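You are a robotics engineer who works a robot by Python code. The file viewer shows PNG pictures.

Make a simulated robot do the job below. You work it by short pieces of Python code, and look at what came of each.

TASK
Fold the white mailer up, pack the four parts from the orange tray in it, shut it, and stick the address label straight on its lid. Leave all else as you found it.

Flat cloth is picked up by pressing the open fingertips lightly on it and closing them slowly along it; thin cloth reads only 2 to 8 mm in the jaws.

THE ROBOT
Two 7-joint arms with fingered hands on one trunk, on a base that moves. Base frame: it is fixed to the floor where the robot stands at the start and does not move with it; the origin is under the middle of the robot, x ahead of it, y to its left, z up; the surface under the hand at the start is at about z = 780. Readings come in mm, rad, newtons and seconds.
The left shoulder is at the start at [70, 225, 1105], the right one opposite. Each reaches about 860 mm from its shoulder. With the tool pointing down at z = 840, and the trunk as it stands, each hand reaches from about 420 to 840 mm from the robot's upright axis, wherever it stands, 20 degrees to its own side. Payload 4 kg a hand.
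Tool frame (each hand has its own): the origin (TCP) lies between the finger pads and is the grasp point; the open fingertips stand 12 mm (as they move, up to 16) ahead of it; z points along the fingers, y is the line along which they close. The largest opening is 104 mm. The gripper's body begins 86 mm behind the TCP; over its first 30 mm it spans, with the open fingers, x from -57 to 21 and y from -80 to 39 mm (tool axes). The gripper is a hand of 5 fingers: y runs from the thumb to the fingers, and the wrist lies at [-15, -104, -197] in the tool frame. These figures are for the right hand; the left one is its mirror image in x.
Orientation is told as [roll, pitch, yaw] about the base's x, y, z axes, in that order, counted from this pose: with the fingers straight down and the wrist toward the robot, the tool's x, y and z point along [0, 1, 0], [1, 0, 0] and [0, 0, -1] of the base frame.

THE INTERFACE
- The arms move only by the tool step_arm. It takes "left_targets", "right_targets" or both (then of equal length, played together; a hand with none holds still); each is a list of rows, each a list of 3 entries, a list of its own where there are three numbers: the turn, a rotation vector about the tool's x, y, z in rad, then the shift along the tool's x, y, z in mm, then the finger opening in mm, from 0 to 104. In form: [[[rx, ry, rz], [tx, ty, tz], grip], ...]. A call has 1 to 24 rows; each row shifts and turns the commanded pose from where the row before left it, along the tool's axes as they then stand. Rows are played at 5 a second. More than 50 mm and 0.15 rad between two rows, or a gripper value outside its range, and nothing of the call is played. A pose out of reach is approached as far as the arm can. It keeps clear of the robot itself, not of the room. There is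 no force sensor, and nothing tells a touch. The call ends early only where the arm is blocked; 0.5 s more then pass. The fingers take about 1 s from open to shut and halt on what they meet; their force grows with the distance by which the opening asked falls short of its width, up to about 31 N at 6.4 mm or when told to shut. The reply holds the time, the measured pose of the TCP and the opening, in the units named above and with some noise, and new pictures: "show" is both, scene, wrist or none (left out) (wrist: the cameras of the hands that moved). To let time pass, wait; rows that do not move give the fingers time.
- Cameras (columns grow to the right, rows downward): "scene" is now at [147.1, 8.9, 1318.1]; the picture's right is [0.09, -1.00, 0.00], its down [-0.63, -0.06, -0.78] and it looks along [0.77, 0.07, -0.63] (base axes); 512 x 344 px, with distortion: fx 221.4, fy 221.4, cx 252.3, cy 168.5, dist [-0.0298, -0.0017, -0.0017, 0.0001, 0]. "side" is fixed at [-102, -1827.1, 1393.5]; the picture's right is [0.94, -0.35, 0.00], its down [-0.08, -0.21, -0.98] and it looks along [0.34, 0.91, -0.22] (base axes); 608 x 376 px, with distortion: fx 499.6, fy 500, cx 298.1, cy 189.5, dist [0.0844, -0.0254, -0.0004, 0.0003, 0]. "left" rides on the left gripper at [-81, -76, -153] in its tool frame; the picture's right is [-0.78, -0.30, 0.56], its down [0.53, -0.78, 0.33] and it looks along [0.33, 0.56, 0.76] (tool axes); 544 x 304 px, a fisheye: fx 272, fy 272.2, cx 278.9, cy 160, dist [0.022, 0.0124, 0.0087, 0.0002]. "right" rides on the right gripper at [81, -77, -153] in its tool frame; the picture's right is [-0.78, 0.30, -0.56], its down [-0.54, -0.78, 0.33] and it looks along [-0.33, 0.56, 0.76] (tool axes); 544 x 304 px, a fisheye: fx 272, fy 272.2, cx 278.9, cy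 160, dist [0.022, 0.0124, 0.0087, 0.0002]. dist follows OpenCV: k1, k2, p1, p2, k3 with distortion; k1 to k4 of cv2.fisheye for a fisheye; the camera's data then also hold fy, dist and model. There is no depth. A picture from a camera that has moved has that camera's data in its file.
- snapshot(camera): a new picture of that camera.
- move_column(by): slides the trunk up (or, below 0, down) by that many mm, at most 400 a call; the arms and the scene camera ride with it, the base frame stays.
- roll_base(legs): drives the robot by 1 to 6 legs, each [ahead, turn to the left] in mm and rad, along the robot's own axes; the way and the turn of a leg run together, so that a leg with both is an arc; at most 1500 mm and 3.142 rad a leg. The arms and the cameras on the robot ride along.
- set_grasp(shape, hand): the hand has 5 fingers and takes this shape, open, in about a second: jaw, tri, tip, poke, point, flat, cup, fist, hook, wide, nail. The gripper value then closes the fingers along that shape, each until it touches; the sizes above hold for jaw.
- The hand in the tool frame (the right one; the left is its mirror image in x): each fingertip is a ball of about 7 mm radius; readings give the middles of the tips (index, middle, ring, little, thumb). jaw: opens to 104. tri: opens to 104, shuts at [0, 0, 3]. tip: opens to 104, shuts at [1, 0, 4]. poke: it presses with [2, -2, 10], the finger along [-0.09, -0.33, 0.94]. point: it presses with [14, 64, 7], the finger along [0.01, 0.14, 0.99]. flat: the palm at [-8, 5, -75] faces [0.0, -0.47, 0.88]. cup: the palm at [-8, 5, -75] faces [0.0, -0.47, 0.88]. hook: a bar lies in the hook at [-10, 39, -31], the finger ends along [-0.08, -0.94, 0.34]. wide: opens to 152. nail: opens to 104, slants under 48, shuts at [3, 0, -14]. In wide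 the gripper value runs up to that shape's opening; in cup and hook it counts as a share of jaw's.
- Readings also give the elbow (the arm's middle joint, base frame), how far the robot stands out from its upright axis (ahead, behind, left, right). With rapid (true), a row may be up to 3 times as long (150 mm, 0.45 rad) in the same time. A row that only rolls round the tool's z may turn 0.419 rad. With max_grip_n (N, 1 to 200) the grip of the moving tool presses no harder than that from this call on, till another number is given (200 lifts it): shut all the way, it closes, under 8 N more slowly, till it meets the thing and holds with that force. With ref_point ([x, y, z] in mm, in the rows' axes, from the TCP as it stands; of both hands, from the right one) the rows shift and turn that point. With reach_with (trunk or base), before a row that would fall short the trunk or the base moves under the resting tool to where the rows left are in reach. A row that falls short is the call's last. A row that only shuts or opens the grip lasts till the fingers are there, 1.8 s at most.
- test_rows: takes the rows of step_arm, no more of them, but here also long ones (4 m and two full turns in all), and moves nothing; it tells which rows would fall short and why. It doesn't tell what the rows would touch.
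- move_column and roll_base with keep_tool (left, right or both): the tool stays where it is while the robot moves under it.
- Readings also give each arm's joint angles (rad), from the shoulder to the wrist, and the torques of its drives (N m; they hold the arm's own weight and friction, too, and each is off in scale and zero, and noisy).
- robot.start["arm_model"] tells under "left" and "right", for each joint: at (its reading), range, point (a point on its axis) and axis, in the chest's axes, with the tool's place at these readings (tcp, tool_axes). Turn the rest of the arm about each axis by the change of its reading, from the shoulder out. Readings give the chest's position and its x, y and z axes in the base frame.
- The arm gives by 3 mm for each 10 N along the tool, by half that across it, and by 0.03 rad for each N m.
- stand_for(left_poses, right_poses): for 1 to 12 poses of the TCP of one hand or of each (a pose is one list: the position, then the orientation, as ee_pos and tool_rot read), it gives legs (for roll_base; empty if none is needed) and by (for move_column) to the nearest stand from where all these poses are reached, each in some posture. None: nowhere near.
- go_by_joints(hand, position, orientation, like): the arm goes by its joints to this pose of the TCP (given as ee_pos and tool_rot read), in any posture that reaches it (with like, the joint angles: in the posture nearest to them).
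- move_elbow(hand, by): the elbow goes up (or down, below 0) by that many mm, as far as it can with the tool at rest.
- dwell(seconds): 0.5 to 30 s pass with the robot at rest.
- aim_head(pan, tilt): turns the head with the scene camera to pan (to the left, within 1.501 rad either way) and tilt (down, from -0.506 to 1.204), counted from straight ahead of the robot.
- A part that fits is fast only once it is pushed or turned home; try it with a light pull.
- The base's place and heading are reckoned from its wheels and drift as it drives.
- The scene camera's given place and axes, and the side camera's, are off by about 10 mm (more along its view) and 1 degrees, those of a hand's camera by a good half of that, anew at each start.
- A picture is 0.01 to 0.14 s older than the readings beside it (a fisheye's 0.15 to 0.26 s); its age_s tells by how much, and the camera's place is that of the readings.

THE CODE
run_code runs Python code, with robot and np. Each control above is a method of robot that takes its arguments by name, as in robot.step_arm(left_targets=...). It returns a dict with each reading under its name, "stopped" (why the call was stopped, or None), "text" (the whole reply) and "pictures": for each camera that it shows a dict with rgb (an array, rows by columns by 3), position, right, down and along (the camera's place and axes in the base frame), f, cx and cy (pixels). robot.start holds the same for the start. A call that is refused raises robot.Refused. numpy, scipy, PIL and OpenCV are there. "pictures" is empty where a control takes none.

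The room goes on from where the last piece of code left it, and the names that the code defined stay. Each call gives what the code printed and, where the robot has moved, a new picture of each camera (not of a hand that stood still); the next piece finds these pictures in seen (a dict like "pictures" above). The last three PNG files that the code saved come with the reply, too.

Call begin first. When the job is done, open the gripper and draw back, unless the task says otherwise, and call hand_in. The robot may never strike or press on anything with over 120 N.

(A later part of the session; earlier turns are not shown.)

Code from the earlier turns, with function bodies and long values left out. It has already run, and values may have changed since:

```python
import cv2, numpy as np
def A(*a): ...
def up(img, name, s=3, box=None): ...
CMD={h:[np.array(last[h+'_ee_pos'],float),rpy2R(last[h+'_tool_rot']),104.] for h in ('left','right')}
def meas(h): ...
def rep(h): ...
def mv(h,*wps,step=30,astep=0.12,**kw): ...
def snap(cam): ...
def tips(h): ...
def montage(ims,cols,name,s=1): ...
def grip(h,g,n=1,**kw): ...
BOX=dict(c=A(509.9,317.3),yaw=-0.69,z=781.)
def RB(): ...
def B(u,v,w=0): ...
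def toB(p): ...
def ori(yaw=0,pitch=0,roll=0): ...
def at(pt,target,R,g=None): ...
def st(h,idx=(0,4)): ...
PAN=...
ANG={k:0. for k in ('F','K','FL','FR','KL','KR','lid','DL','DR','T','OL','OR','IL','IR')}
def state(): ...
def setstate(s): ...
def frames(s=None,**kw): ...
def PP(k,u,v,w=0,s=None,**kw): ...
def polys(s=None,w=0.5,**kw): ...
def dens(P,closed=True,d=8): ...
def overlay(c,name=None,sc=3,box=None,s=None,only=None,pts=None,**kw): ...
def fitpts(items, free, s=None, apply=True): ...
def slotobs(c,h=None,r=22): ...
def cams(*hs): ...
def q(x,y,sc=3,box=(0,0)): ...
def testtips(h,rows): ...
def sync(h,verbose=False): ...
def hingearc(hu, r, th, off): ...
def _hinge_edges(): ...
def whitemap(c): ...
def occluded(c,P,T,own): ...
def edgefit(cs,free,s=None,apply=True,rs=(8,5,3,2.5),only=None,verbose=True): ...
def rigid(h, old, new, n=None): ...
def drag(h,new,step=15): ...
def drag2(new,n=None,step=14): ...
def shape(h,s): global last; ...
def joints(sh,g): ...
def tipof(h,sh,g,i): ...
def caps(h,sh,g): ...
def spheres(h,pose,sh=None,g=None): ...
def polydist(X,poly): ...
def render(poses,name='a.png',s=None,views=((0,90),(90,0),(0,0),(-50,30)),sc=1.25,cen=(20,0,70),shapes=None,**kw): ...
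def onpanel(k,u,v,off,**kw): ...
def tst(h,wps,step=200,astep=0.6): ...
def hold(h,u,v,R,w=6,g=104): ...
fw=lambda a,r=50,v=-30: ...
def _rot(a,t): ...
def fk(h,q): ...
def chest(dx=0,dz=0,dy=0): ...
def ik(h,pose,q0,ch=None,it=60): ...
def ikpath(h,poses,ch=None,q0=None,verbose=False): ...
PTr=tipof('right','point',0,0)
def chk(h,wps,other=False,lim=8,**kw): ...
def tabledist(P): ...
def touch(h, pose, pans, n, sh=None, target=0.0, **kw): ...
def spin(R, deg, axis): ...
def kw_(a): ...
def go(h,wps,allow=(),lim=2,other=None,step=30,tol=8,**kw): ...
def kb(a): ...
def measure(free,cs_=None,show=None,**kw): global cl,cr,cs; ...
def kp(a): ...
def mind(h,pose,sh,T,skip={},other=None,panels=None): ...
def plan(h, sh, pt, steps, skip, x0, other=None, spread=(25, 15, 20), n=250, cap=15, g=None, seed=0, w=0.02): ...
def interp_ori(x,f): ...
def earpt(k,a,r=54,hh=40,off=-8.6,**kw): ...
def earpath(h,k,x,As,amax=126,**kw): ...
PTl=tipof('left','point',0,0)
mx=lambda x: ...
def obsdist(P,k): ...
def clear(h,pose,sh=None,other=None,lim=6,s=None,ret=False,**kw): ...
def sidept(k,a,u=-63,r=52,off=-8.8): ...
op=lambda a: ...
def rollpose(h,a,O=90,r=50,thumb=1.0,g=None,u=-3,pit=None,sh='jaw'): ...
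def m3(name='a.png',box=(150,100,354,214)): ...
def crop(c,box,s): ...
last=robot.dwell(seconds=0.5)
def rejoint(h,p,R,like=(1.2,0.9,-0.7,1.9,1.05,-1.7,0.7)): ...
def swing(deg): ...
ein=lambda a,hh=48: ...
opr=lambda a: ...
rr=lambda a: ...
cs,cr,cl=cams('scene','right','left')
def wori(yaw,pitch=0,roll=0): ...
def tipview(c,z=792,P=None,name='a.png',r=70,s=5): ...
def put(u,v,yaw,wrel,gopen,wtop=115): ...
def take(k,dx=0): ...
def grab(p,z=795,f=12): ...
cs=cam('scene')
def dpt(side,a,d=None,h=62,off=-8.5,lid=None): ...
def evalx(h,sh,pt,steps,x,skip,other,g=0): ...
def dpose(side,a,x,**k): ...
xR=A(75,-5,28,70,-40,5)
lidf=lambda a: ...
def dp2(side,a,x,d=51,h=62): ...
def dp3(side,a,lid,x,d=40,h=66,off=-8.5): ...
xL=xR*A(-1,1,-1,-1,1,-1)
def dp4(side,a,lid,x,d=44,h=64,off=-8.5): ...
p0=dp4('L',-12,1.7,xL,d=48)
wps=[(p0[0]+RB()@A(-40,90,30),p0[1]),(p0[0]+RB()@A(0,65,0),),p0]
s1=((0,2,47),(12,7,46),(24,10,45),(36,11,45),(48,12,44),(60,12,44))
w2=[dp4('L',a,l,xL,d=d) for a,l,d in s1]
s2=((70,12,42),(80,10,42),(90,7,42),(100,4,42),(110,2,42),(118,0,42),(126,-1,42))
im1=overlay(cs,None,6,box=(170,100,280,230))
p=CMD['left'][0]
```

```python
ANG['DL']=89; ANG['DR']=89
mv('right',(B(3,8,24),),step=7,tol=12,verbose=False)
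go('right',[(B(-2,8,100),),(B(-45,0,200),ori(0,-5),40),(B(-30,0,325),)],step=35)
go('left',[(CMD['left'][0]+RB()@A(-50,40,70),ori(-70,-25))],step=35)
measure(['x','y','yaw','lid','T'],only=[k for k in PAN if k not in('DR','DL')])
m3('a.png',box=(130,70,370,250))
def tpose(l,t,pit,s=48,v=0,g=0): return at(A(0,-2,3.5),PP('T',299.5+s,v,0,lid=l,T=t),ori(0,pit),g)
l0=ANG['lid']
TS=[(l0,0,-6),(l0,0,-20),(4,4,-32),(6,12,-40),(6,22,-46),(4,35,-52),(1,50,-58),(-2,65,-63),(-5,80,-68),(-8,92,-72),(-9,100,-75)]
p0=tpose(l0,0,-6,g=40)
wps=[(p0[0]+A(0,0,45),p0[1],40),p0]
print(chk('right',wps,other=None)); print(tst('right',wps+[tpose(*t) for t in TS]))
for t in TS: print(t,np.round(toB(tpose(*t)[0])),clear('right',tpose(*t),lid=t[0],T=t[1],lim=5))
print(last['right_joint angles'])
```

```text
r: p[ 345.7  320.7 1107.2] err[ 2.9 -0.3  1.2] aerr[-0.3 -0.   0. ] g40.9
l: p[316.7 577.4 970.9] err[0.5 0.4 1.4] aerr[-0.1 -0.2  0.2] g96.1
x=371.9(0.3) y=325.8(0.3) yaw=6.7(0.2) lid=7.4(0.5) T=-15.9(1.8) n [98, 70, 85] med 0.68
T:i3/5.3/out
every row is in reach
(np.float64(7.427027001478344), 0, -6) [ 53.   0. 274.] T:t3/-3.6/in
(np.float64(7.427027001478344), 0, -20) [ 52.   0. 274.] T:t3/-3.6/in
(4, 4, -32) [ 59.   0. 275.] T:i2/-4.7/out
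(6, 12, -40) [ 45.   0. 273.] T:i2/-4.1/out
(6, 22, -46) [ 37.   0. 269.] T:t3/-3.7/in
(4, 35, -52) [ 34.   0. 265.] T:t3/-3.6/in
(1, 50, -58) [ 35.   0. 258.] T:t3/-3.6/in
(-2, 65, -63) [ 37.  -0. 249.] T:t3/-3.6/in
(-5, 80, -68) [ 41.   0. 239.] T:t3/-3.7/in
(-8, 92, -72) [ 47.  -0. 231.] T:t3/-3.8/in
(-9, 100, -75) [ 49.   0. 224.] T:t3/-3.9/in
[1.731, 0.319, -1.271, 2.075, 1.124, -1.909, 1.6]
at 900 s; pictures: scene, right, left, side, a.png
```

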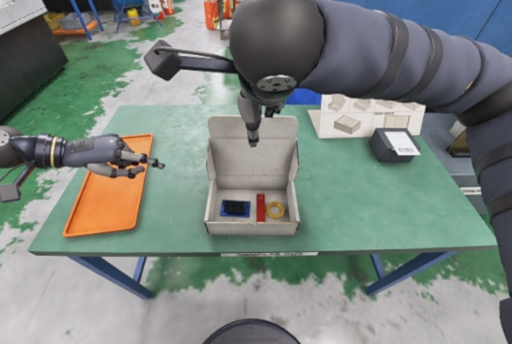

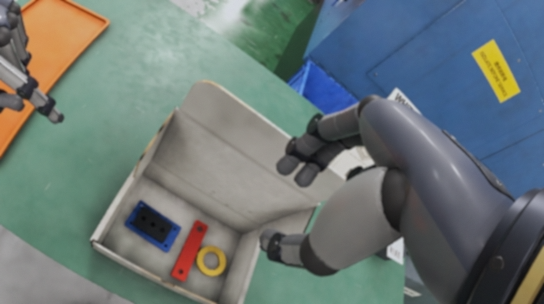

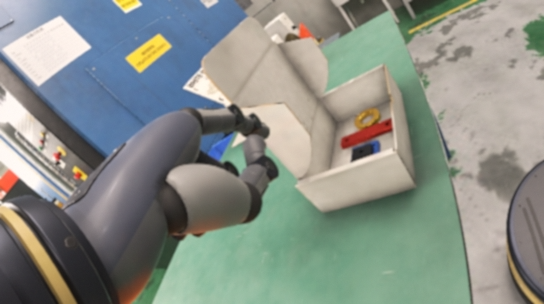

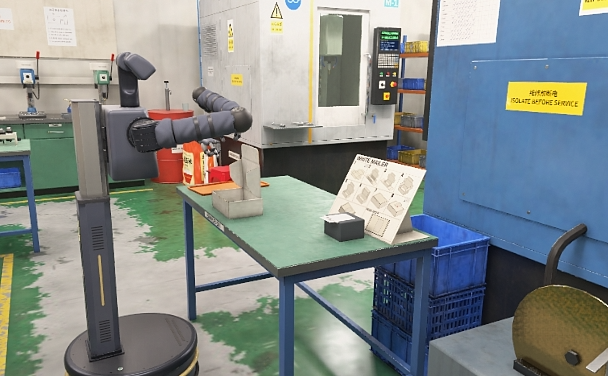

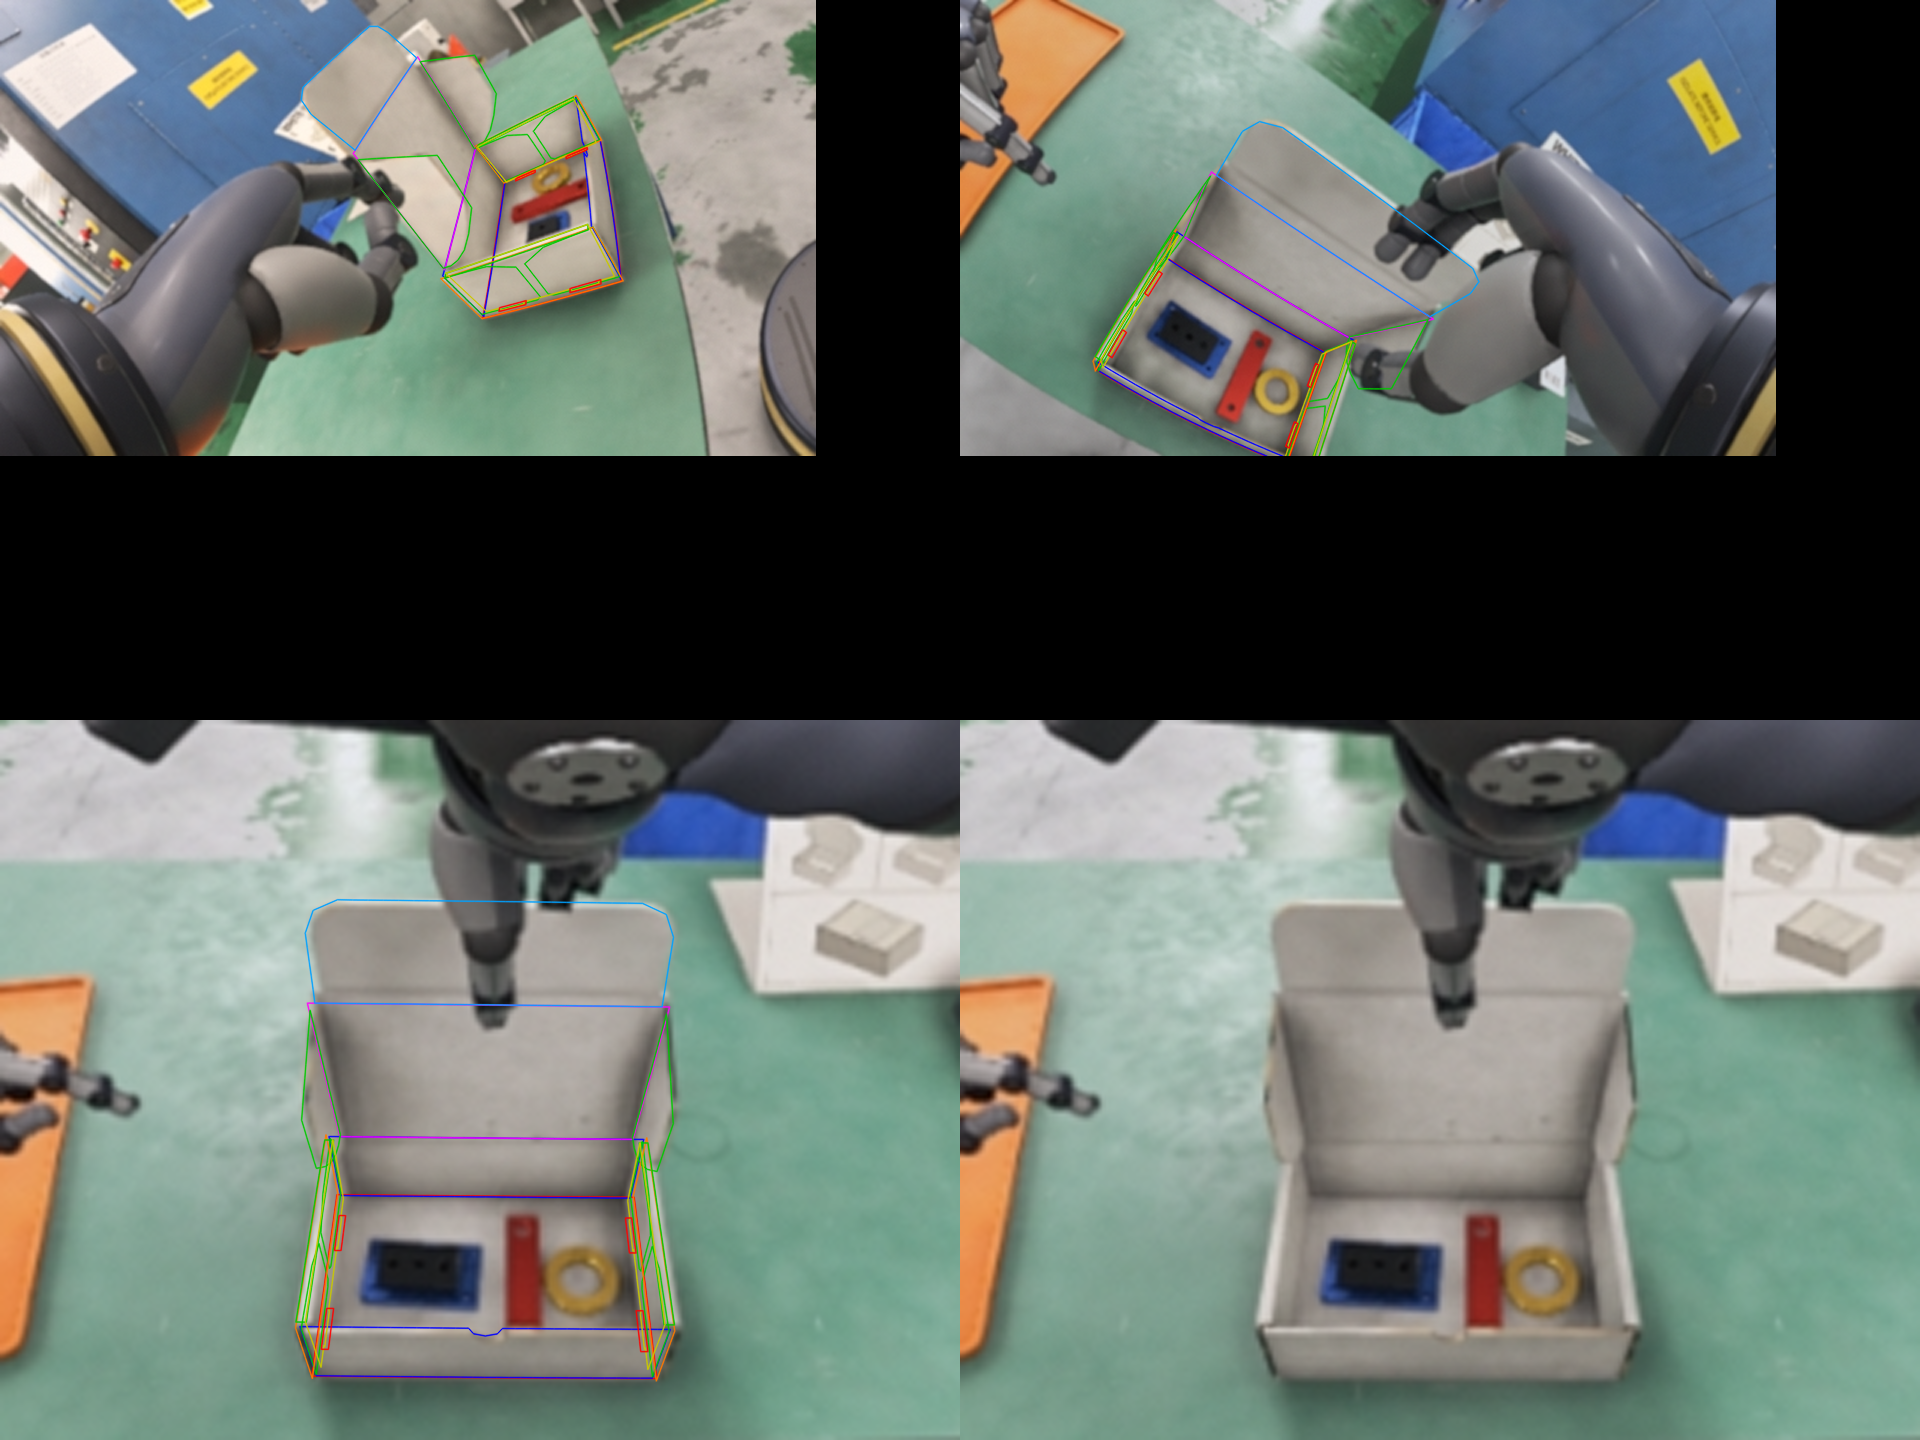

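```python
ANG['T']=0; ANG['lid']=3.3; BOX['c']=A(372.5,325); BOX['yaw']=6.8
s_=edgefit([cl,cr,cs],['lid'],anyc=True,rs=(5,3,2.5),only=['T','lid']); l0=ANG['lid']
p0=tpose(l0,0,-6,g=40)
go('right',[(p0[0]+A(0,0,45),p0[1],40)],step=35); go('right',[p0],step=15)
print(st('right',(0,1,4)),toB(PP('T',347.5,0,0)))
grip('right',0,1,max_grip_n=15); print(rep('right'),st('right',(0,1,4)))
for t in [(l0,0,-20),(4,4,-32),(6,12,-40)]:
    mv('right',tpose(*t),step=6,astep=0.08); print(t,st('right',(0,1,4)))
ANG['lid']=6; ANG['T']=12
measure(['lid','T'],only=['T','lid','DL','DR'],apply=False)
m3('a.png',box=(130,70,370,250)); up(snap('side'),'b.png',5,box=(170,110,330,240))
```

```text
lid=3.1(0.1) n [26, 14, 21] med 0.76
r: p[ 441.8  332.8 1101.9] err[ 2.4 -0.2  0.5] aerr[-0.4  0.2 -0.1] g40.9
r: p[ 439.4  332.8 1057. ] err[-0.  -0.2  0.6] aerr[-0.3  0.2 -0.2] g40.9
[ 94.4   8.5 274.8  95.1  -9.6 275.9  39.7  -0.  270.1] tq[16.45  0.31  7.44 -0.06 -0.81  0.15  0.1 ] zc1162.2 [ 65.774   0.    271.708]
r: p[ 439.3  332.6 1057.1] err[-0.1 -0.4  0.7] aerr[-0.1  0.1 -0.2] g0.1 [ 72.    9.5 272.9  71.6  -9.9 275.1  58.9   0.6 273.1] tq[17.4   0.25  7.95 -0.55 -0.86  0.32 -0.02] zc1162.1
r: p[ 437.4  332.4 1056.9] err[-1.1 -0.5  0.2] aerr[-0.3 -0.3 -0.4] g0.1
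(np.float64(3.1211922665923533), 0, -20) [ 70.8   9.5 274.   70.4  -9.5 275.6  58.1  -0.1 271. ] tq[16.53 -0.17  7.6  -0.82 -1.07 -0.08 -0.02] zc1163.4
r: p[ 432.   331.7 1056.6] err[ 0.6 -0.3  0.4] aerr[ 0.   0.3 -0.2] g0.1
(4, 4, -32) [ 65.6   9.5 274.9  64.9  -9.5 276.3  53.7  -0.2 269.3] tq[16.08 -0.24  7.33 -0.53 -1.29 -0.11  0.01] zc1163.3
r: p[ 416.4  330.9 1053.3] err[-1.2  0.5 -0.5] aerr[ 0.2  0.6 -0.1] g0.1
(6, 12, -40) [ 50.   10.5 272.4  49.2  -8.5 273.6  39.1   0.9 265.3] tq[14.5  -0.11  6.32  0.08 -0.87 -0.05 -0.03] zc1168.4
lid=6.8(0.3) T=8.6(0.9) n [47, 27, 24] med 1.0
at 909 s; pictures: scene, right, side, a.png, b.png
```

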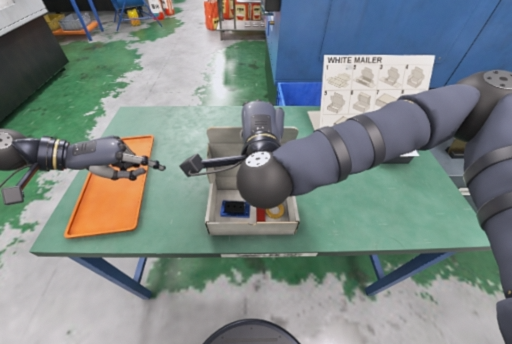

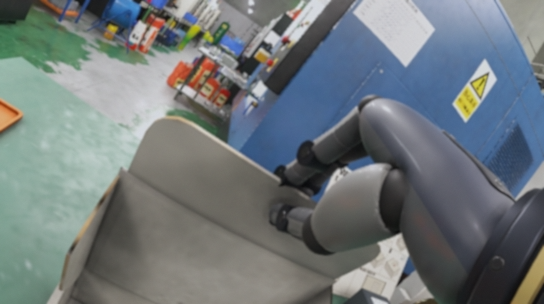

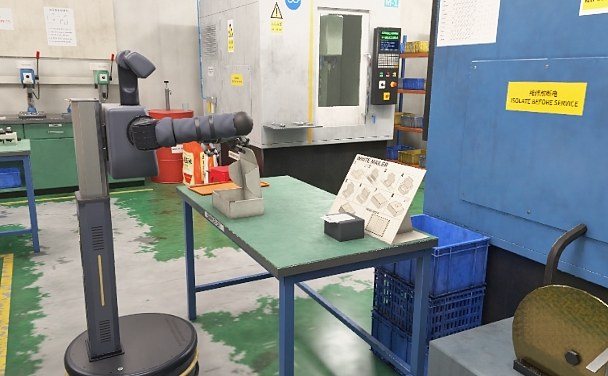

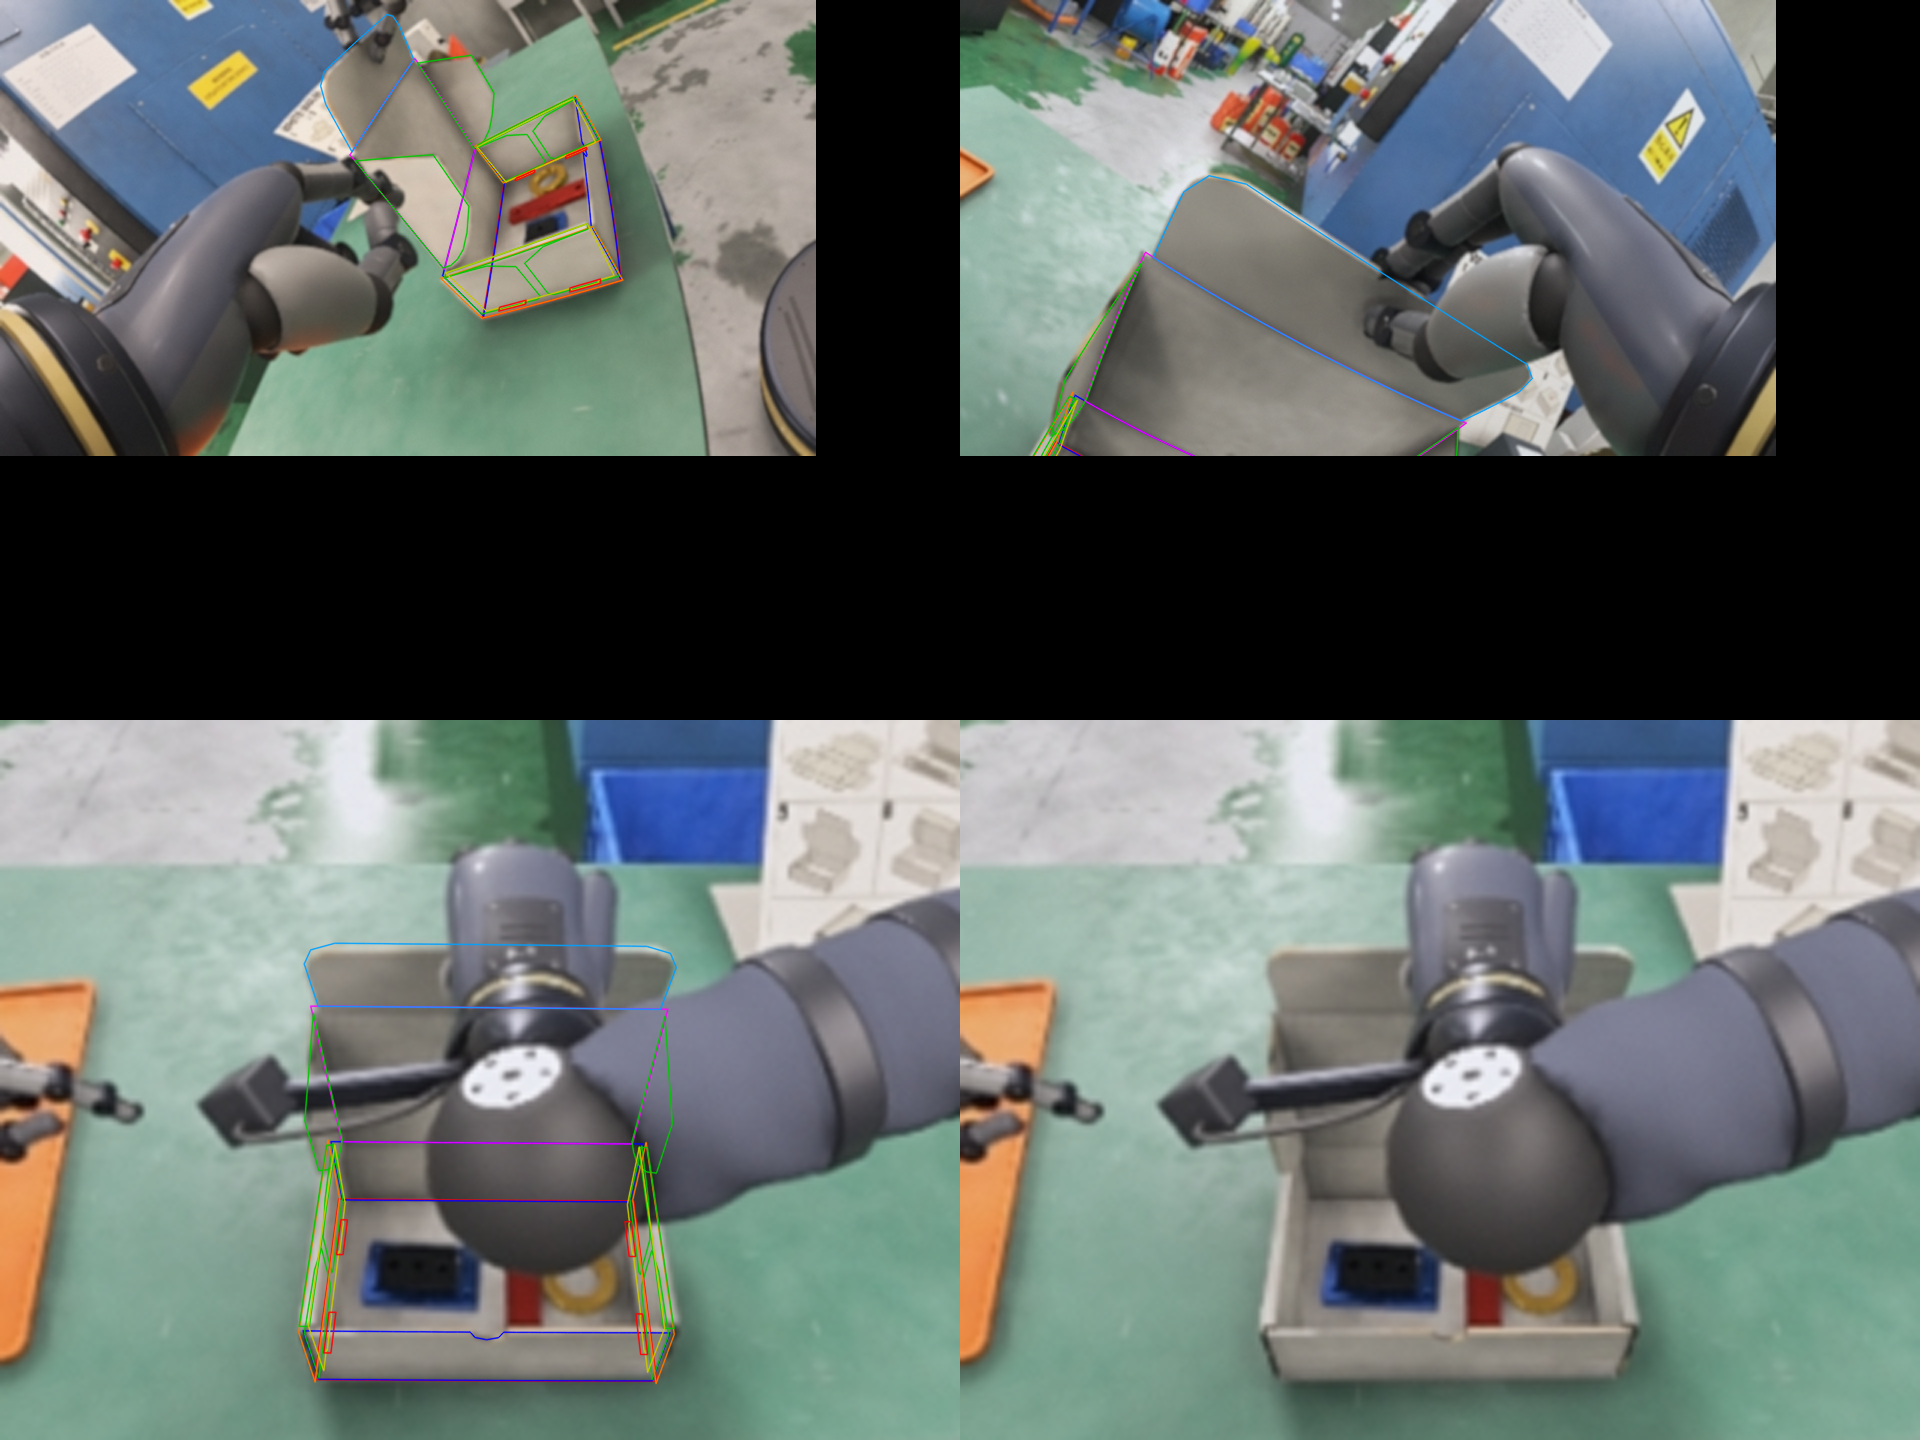

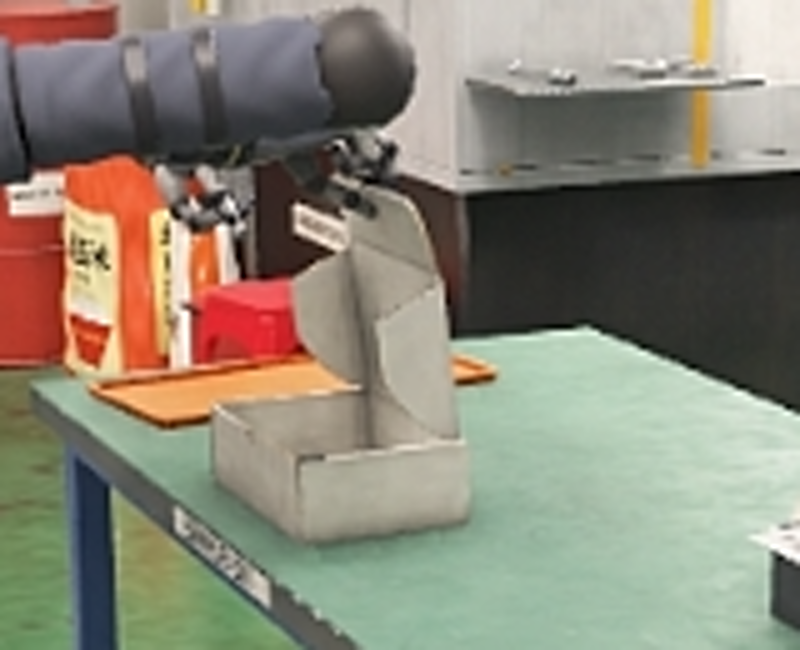

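```python
for t in [(6,22,-46),(4,35,-52),(1,50,-58),(-2,65,-63),(-5,80,-68)]:
    mv('right',tpose(*t),step=6,astep=0.08); print(t,st('right',(0,1,4)))
ANG['lid']=-5; ANG['T']=80
measure(['lid','T'],only=['T','lid','DL','DR'],rs=(12,8,5,3))
m3('a.png',box=(130,70,370,250)); up(snap('side'),'b.png',5,box=(170,110,330,240))
```

```text
r: p[ 409.9  330.5 1050.9] err[0.4 1.1 0.5] aerr[ 0.3  0.1 -0.3] g0.1
(6, 22, -46) [ 44.4   8.9 269.   43.1  -7.4 271.2  32.3   2.4 262.3] tq[13.48 -0.04  6.03  0.54 -0.79 -0.04  0.03] zc1169.0
r: p[ 405.3  329.1 1049.2] err[-1.3  0.   3.5] aerr[ 0.3  0.4 -0.3] g0.1
(4, 35, -52) [ 39.8   8.8 268.2  38.2  -8.3 270.   29.4   0.6 260.7] tq[11.79 -0.42  3.97  0.18 -0.03  0.19 -0.06] zc1169.9
r: p[ 405.9  328.  1042.7] err[-1.  -1.1  4. ] aerr[ 0.4  0.  -0.3] g0.1
(1, 50, -58) [ 40.1   7.1 262.6  39.5  -9.1 264.9  31.1  -1.2 254.2] tq[11.15 -0.95  4.03  2.08  0.09  0.81  0.09] zc1170.4
r: p[ 408.6  328.9 1034.8] err[-0.4 -0.4  4.7] aerr[ 0.1 -0.1 -0. ] g0.1
(-2, 65, -63) [ 43.3   8.9 255.8  42.1  -8.5 257.6  35.3  -0.3 247.8] tq[ 9.84 -1.39  3.34  1.78  0.55  0.72  0.06] zc1166.6
r: p[ 411.2  329.  1023.2] err[-1.6 -0.8  3.2] aerr[ 0.3 -0.3  0. ] g0.1
(-5, 80, -68) [ 44.5   8.2 243.9  44.6  -8.7 245.1  37.9  -1.  234.4] tq[10.7  -0.75  3.87  2.06  0.31  0.45  0.01] zc1167.5
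lid=-3.1(0.4) T=73.5(0.3) n [22, 15, 52] med 0.76
at 913 s; pictures: scene, right, side, a.png, b.png
```

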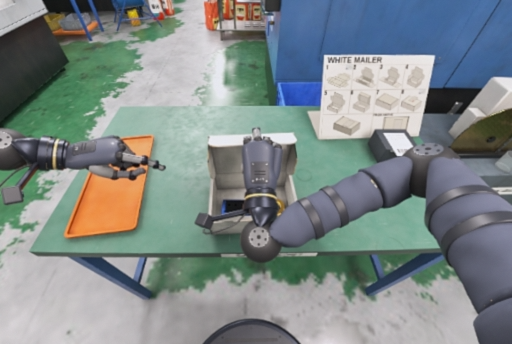

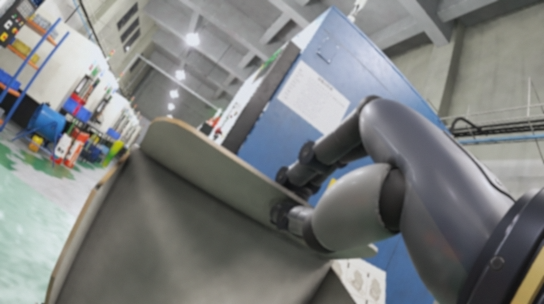

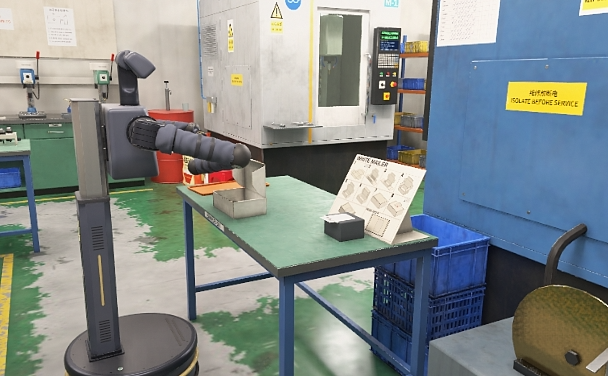

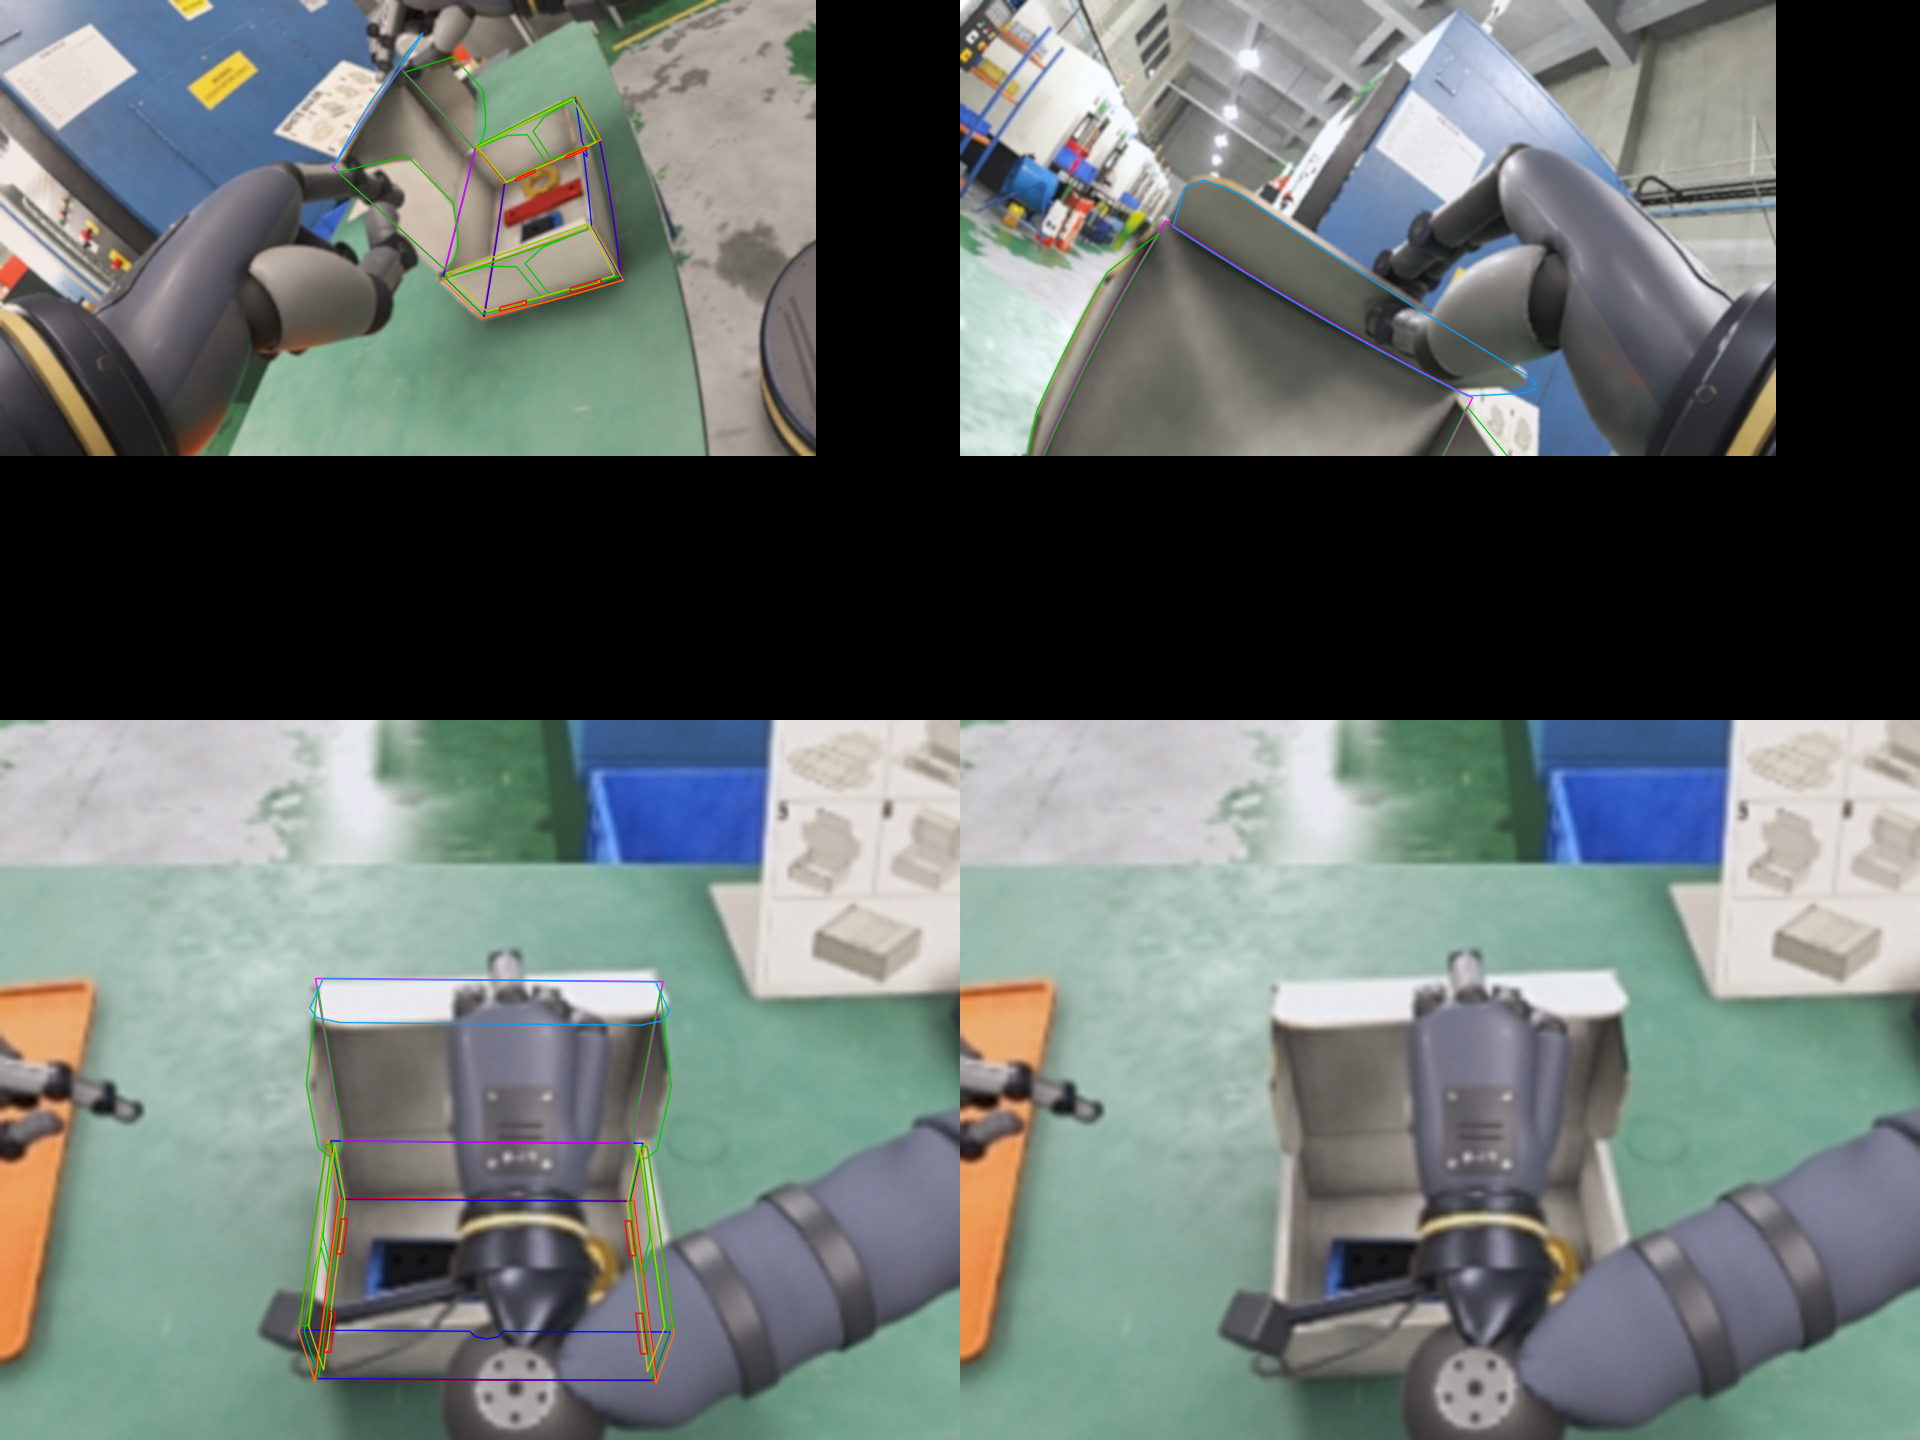

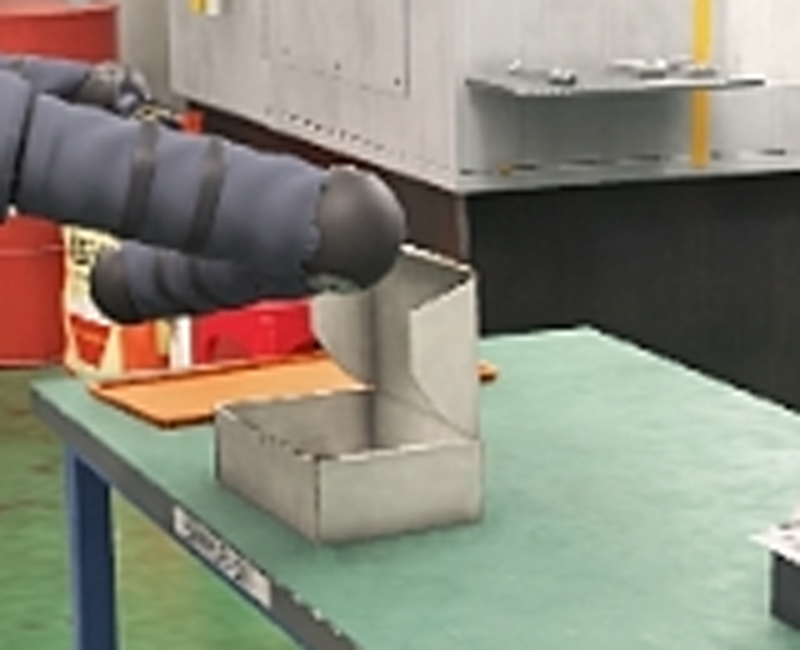

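```python
BOX['yaw']=9.5; BOX['c']=B(5,0,0)[:2]
s_=edgefit([cl,cr,cs],['x','y','yaw','lid','T'],anyc=True,rs=(8,5,3,2.5))
m3('a.png',box=(130,70,370,250)); print(st('right',(0,1,4)))
T=frames(); print((tips('right')[[0,1,4]]-T['T'][1])@T['T'][0]-A(299.5,0,0))
```

```text
x=381.6(0.5) y=324.4(0.3) yaw=10.4(0.2) lid=-1.7(0.4) T=72.0(0.3) n [115, 17, 79] med 0.52
[ 36.1   7.7 243.9  35.2  -9.2 245.1  29.   -1.1 234.4] tq[10.7  -0.75  3.87  2.06  0.31  0.45  0.01] zc1167.5
[[48.784  7.657 -3.75 ]
 [50.098 -9.221 -4.549]
 [52.289 -1.084  7.571]]
at 913 s; pictures: a.png
```

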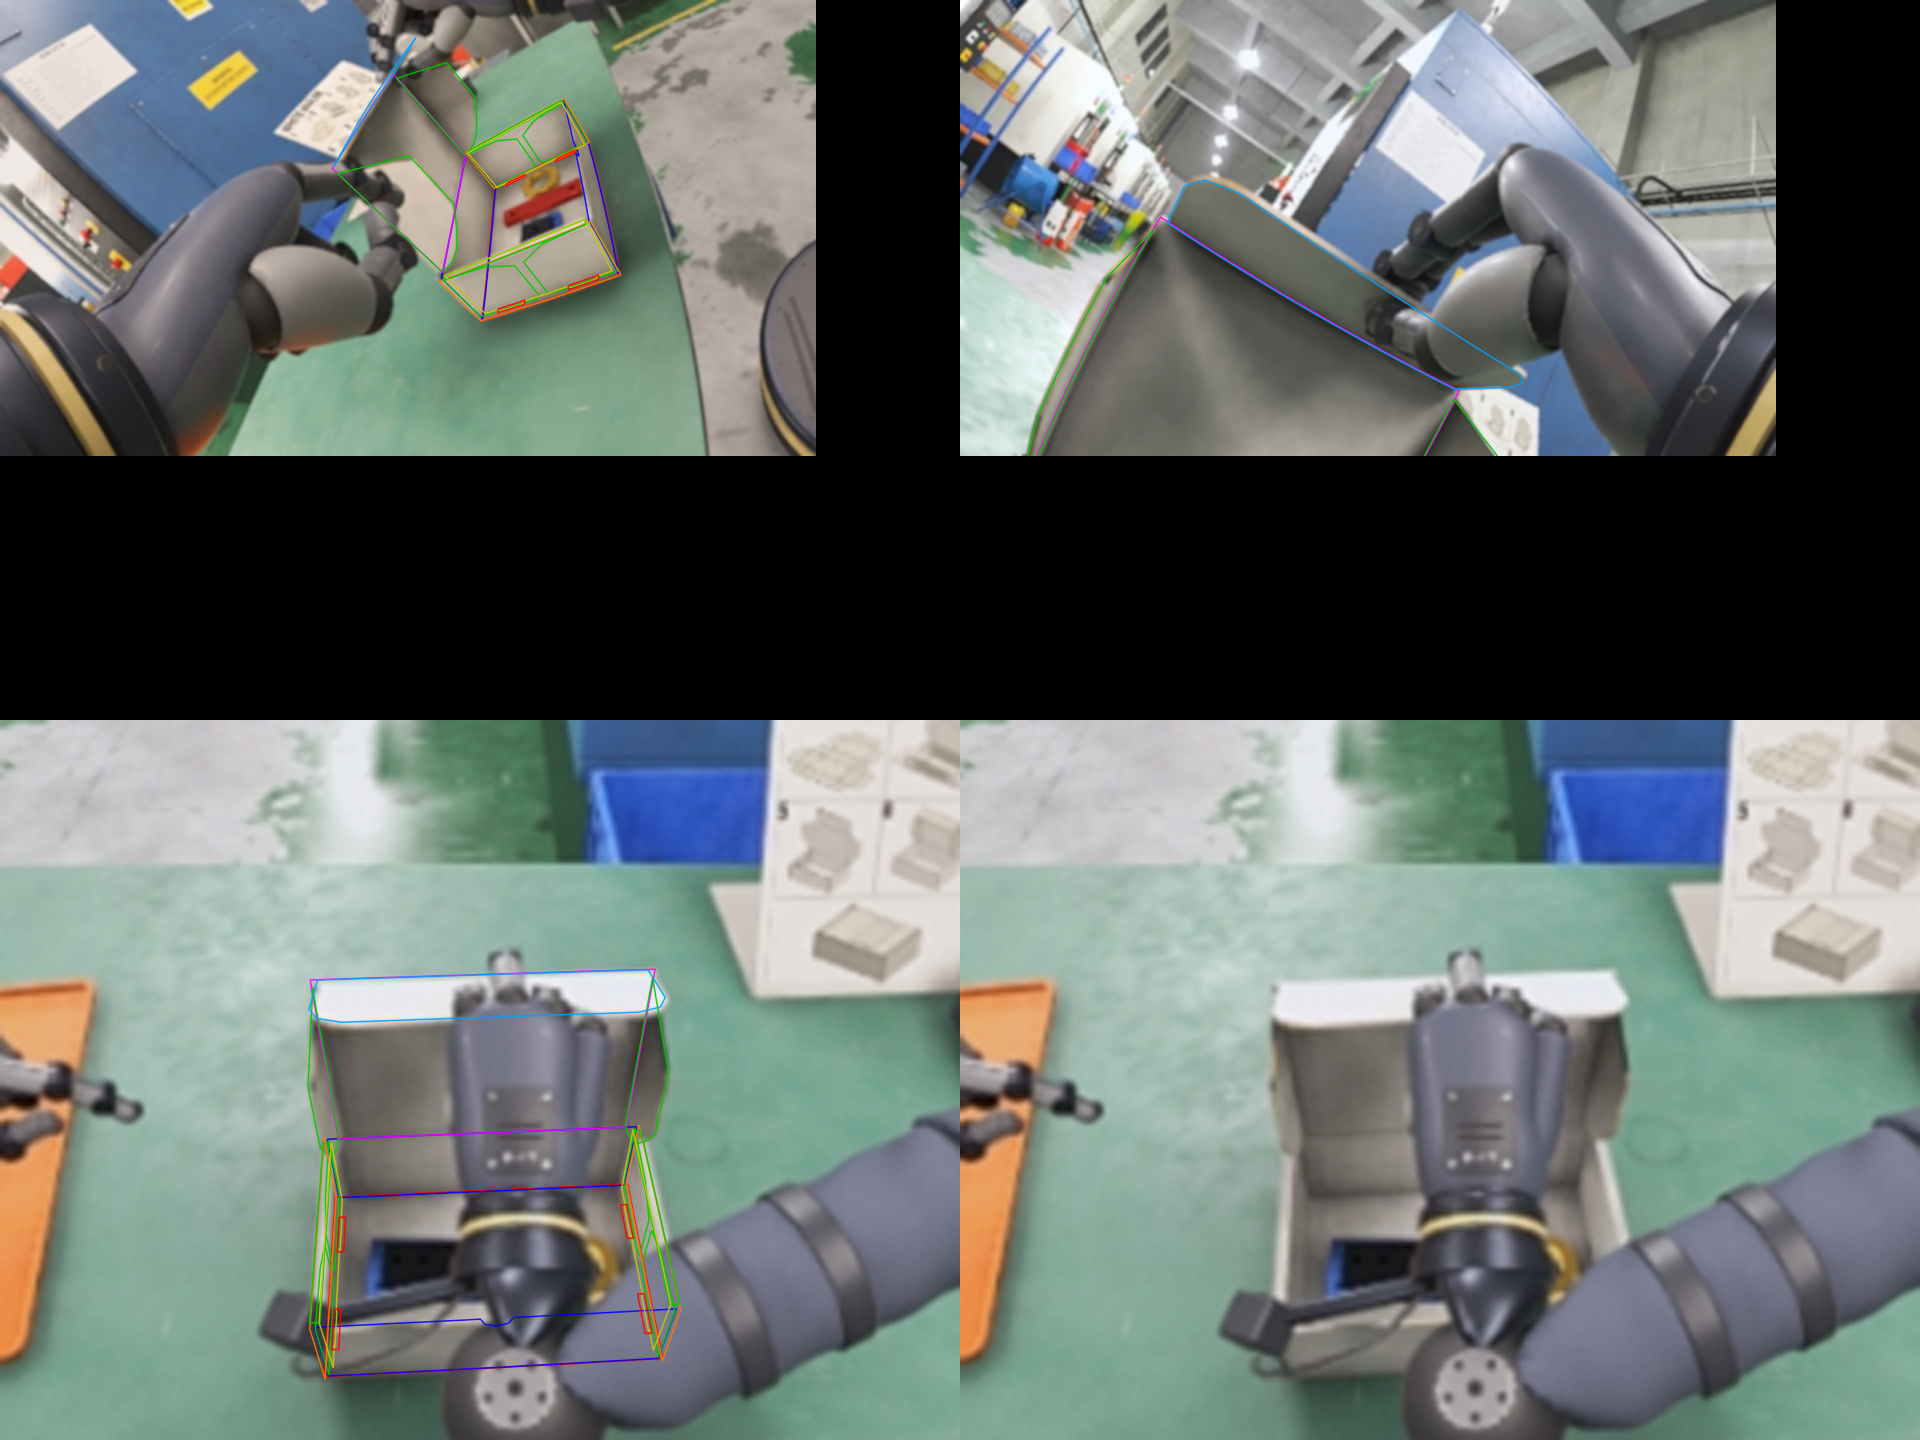

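```python
def tpose2(l,t,pit,s=51,g=0): return at(A(0,-2,3.5),PP('T',299.5+s,-1,1.5,lid=l,T=t),ori(-3.6,pit),g)
print(toB(tpose2(-1.7,72,-68)[0]),toB(CMD['right'][0]),toB(meas('right')[0]))
for t in [(-3,84,-73),(-5,94,-77),(-6,102,-80)]:
    mv('right',tpose2(*t),step=5,astep=0.08); print(t,st('right',(0,1,4)))
ANG['lid']=-5; ANG['T']=99
measure(['x','y','yaw','lid','T'],rs=(10,6,4,2.5))
m3('a.png',box=(130,70,370,250)); up(snap('side'),'b.png',5,box=(170,110,330,240))
```

```text
[ 29.909  -0.843 242.88 ] [ 31.742  -0.273 239.022] [ 29.983  -0.775 242.2  ]
r: p[ 410.7  329.4 1017.9] err[-1.4  0.3  3.7] aerr[ 0.3 -0.3  0.3] g0.1
(-3, 84, -73) [ 35.5   8.2 239.1  33.   -9.  240.7  29.    0.5 229. ] tq[11.23 -0.31  4.15  2.13  0.24  0.   -0.05] zc1169.1
r: p[ 415.7  329.6 1009.1] err[-0.9 -0.4  2.5] aerr[ 0.3 -0.3  0.1] g0.1
(-5, 94, -77) [ 40.3   7.5 230.6  37.2  -9.4 231.7  35.9  -0.  219.8] tq[10.85 -0.7   4.29  2.56  0.2   0.4   0.01] zc1169.0
r: p[ 420.4  329.9 1002.9] err[ 0.9 -0.6  3. ] aerr[ 0.4 -0.6  0.3] g0.1
(-6, 102, -80) [ 44.8   6.9 224.8  41.7  -9.9 225.7  41.   -1.2 212.3] tq[10.62 -0.86  4.12  2.71  0.27  0.39 -0.02] zc1168.8
x=382.5(0.5) y=323.9(0.4) yaw=10.4(0.2) lid=-5.1(0.3) T=100.2(0.2) n [101, 15, 100] med 0.62
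at 916 s; pictures: scene, right, side, a.png, b.png
```

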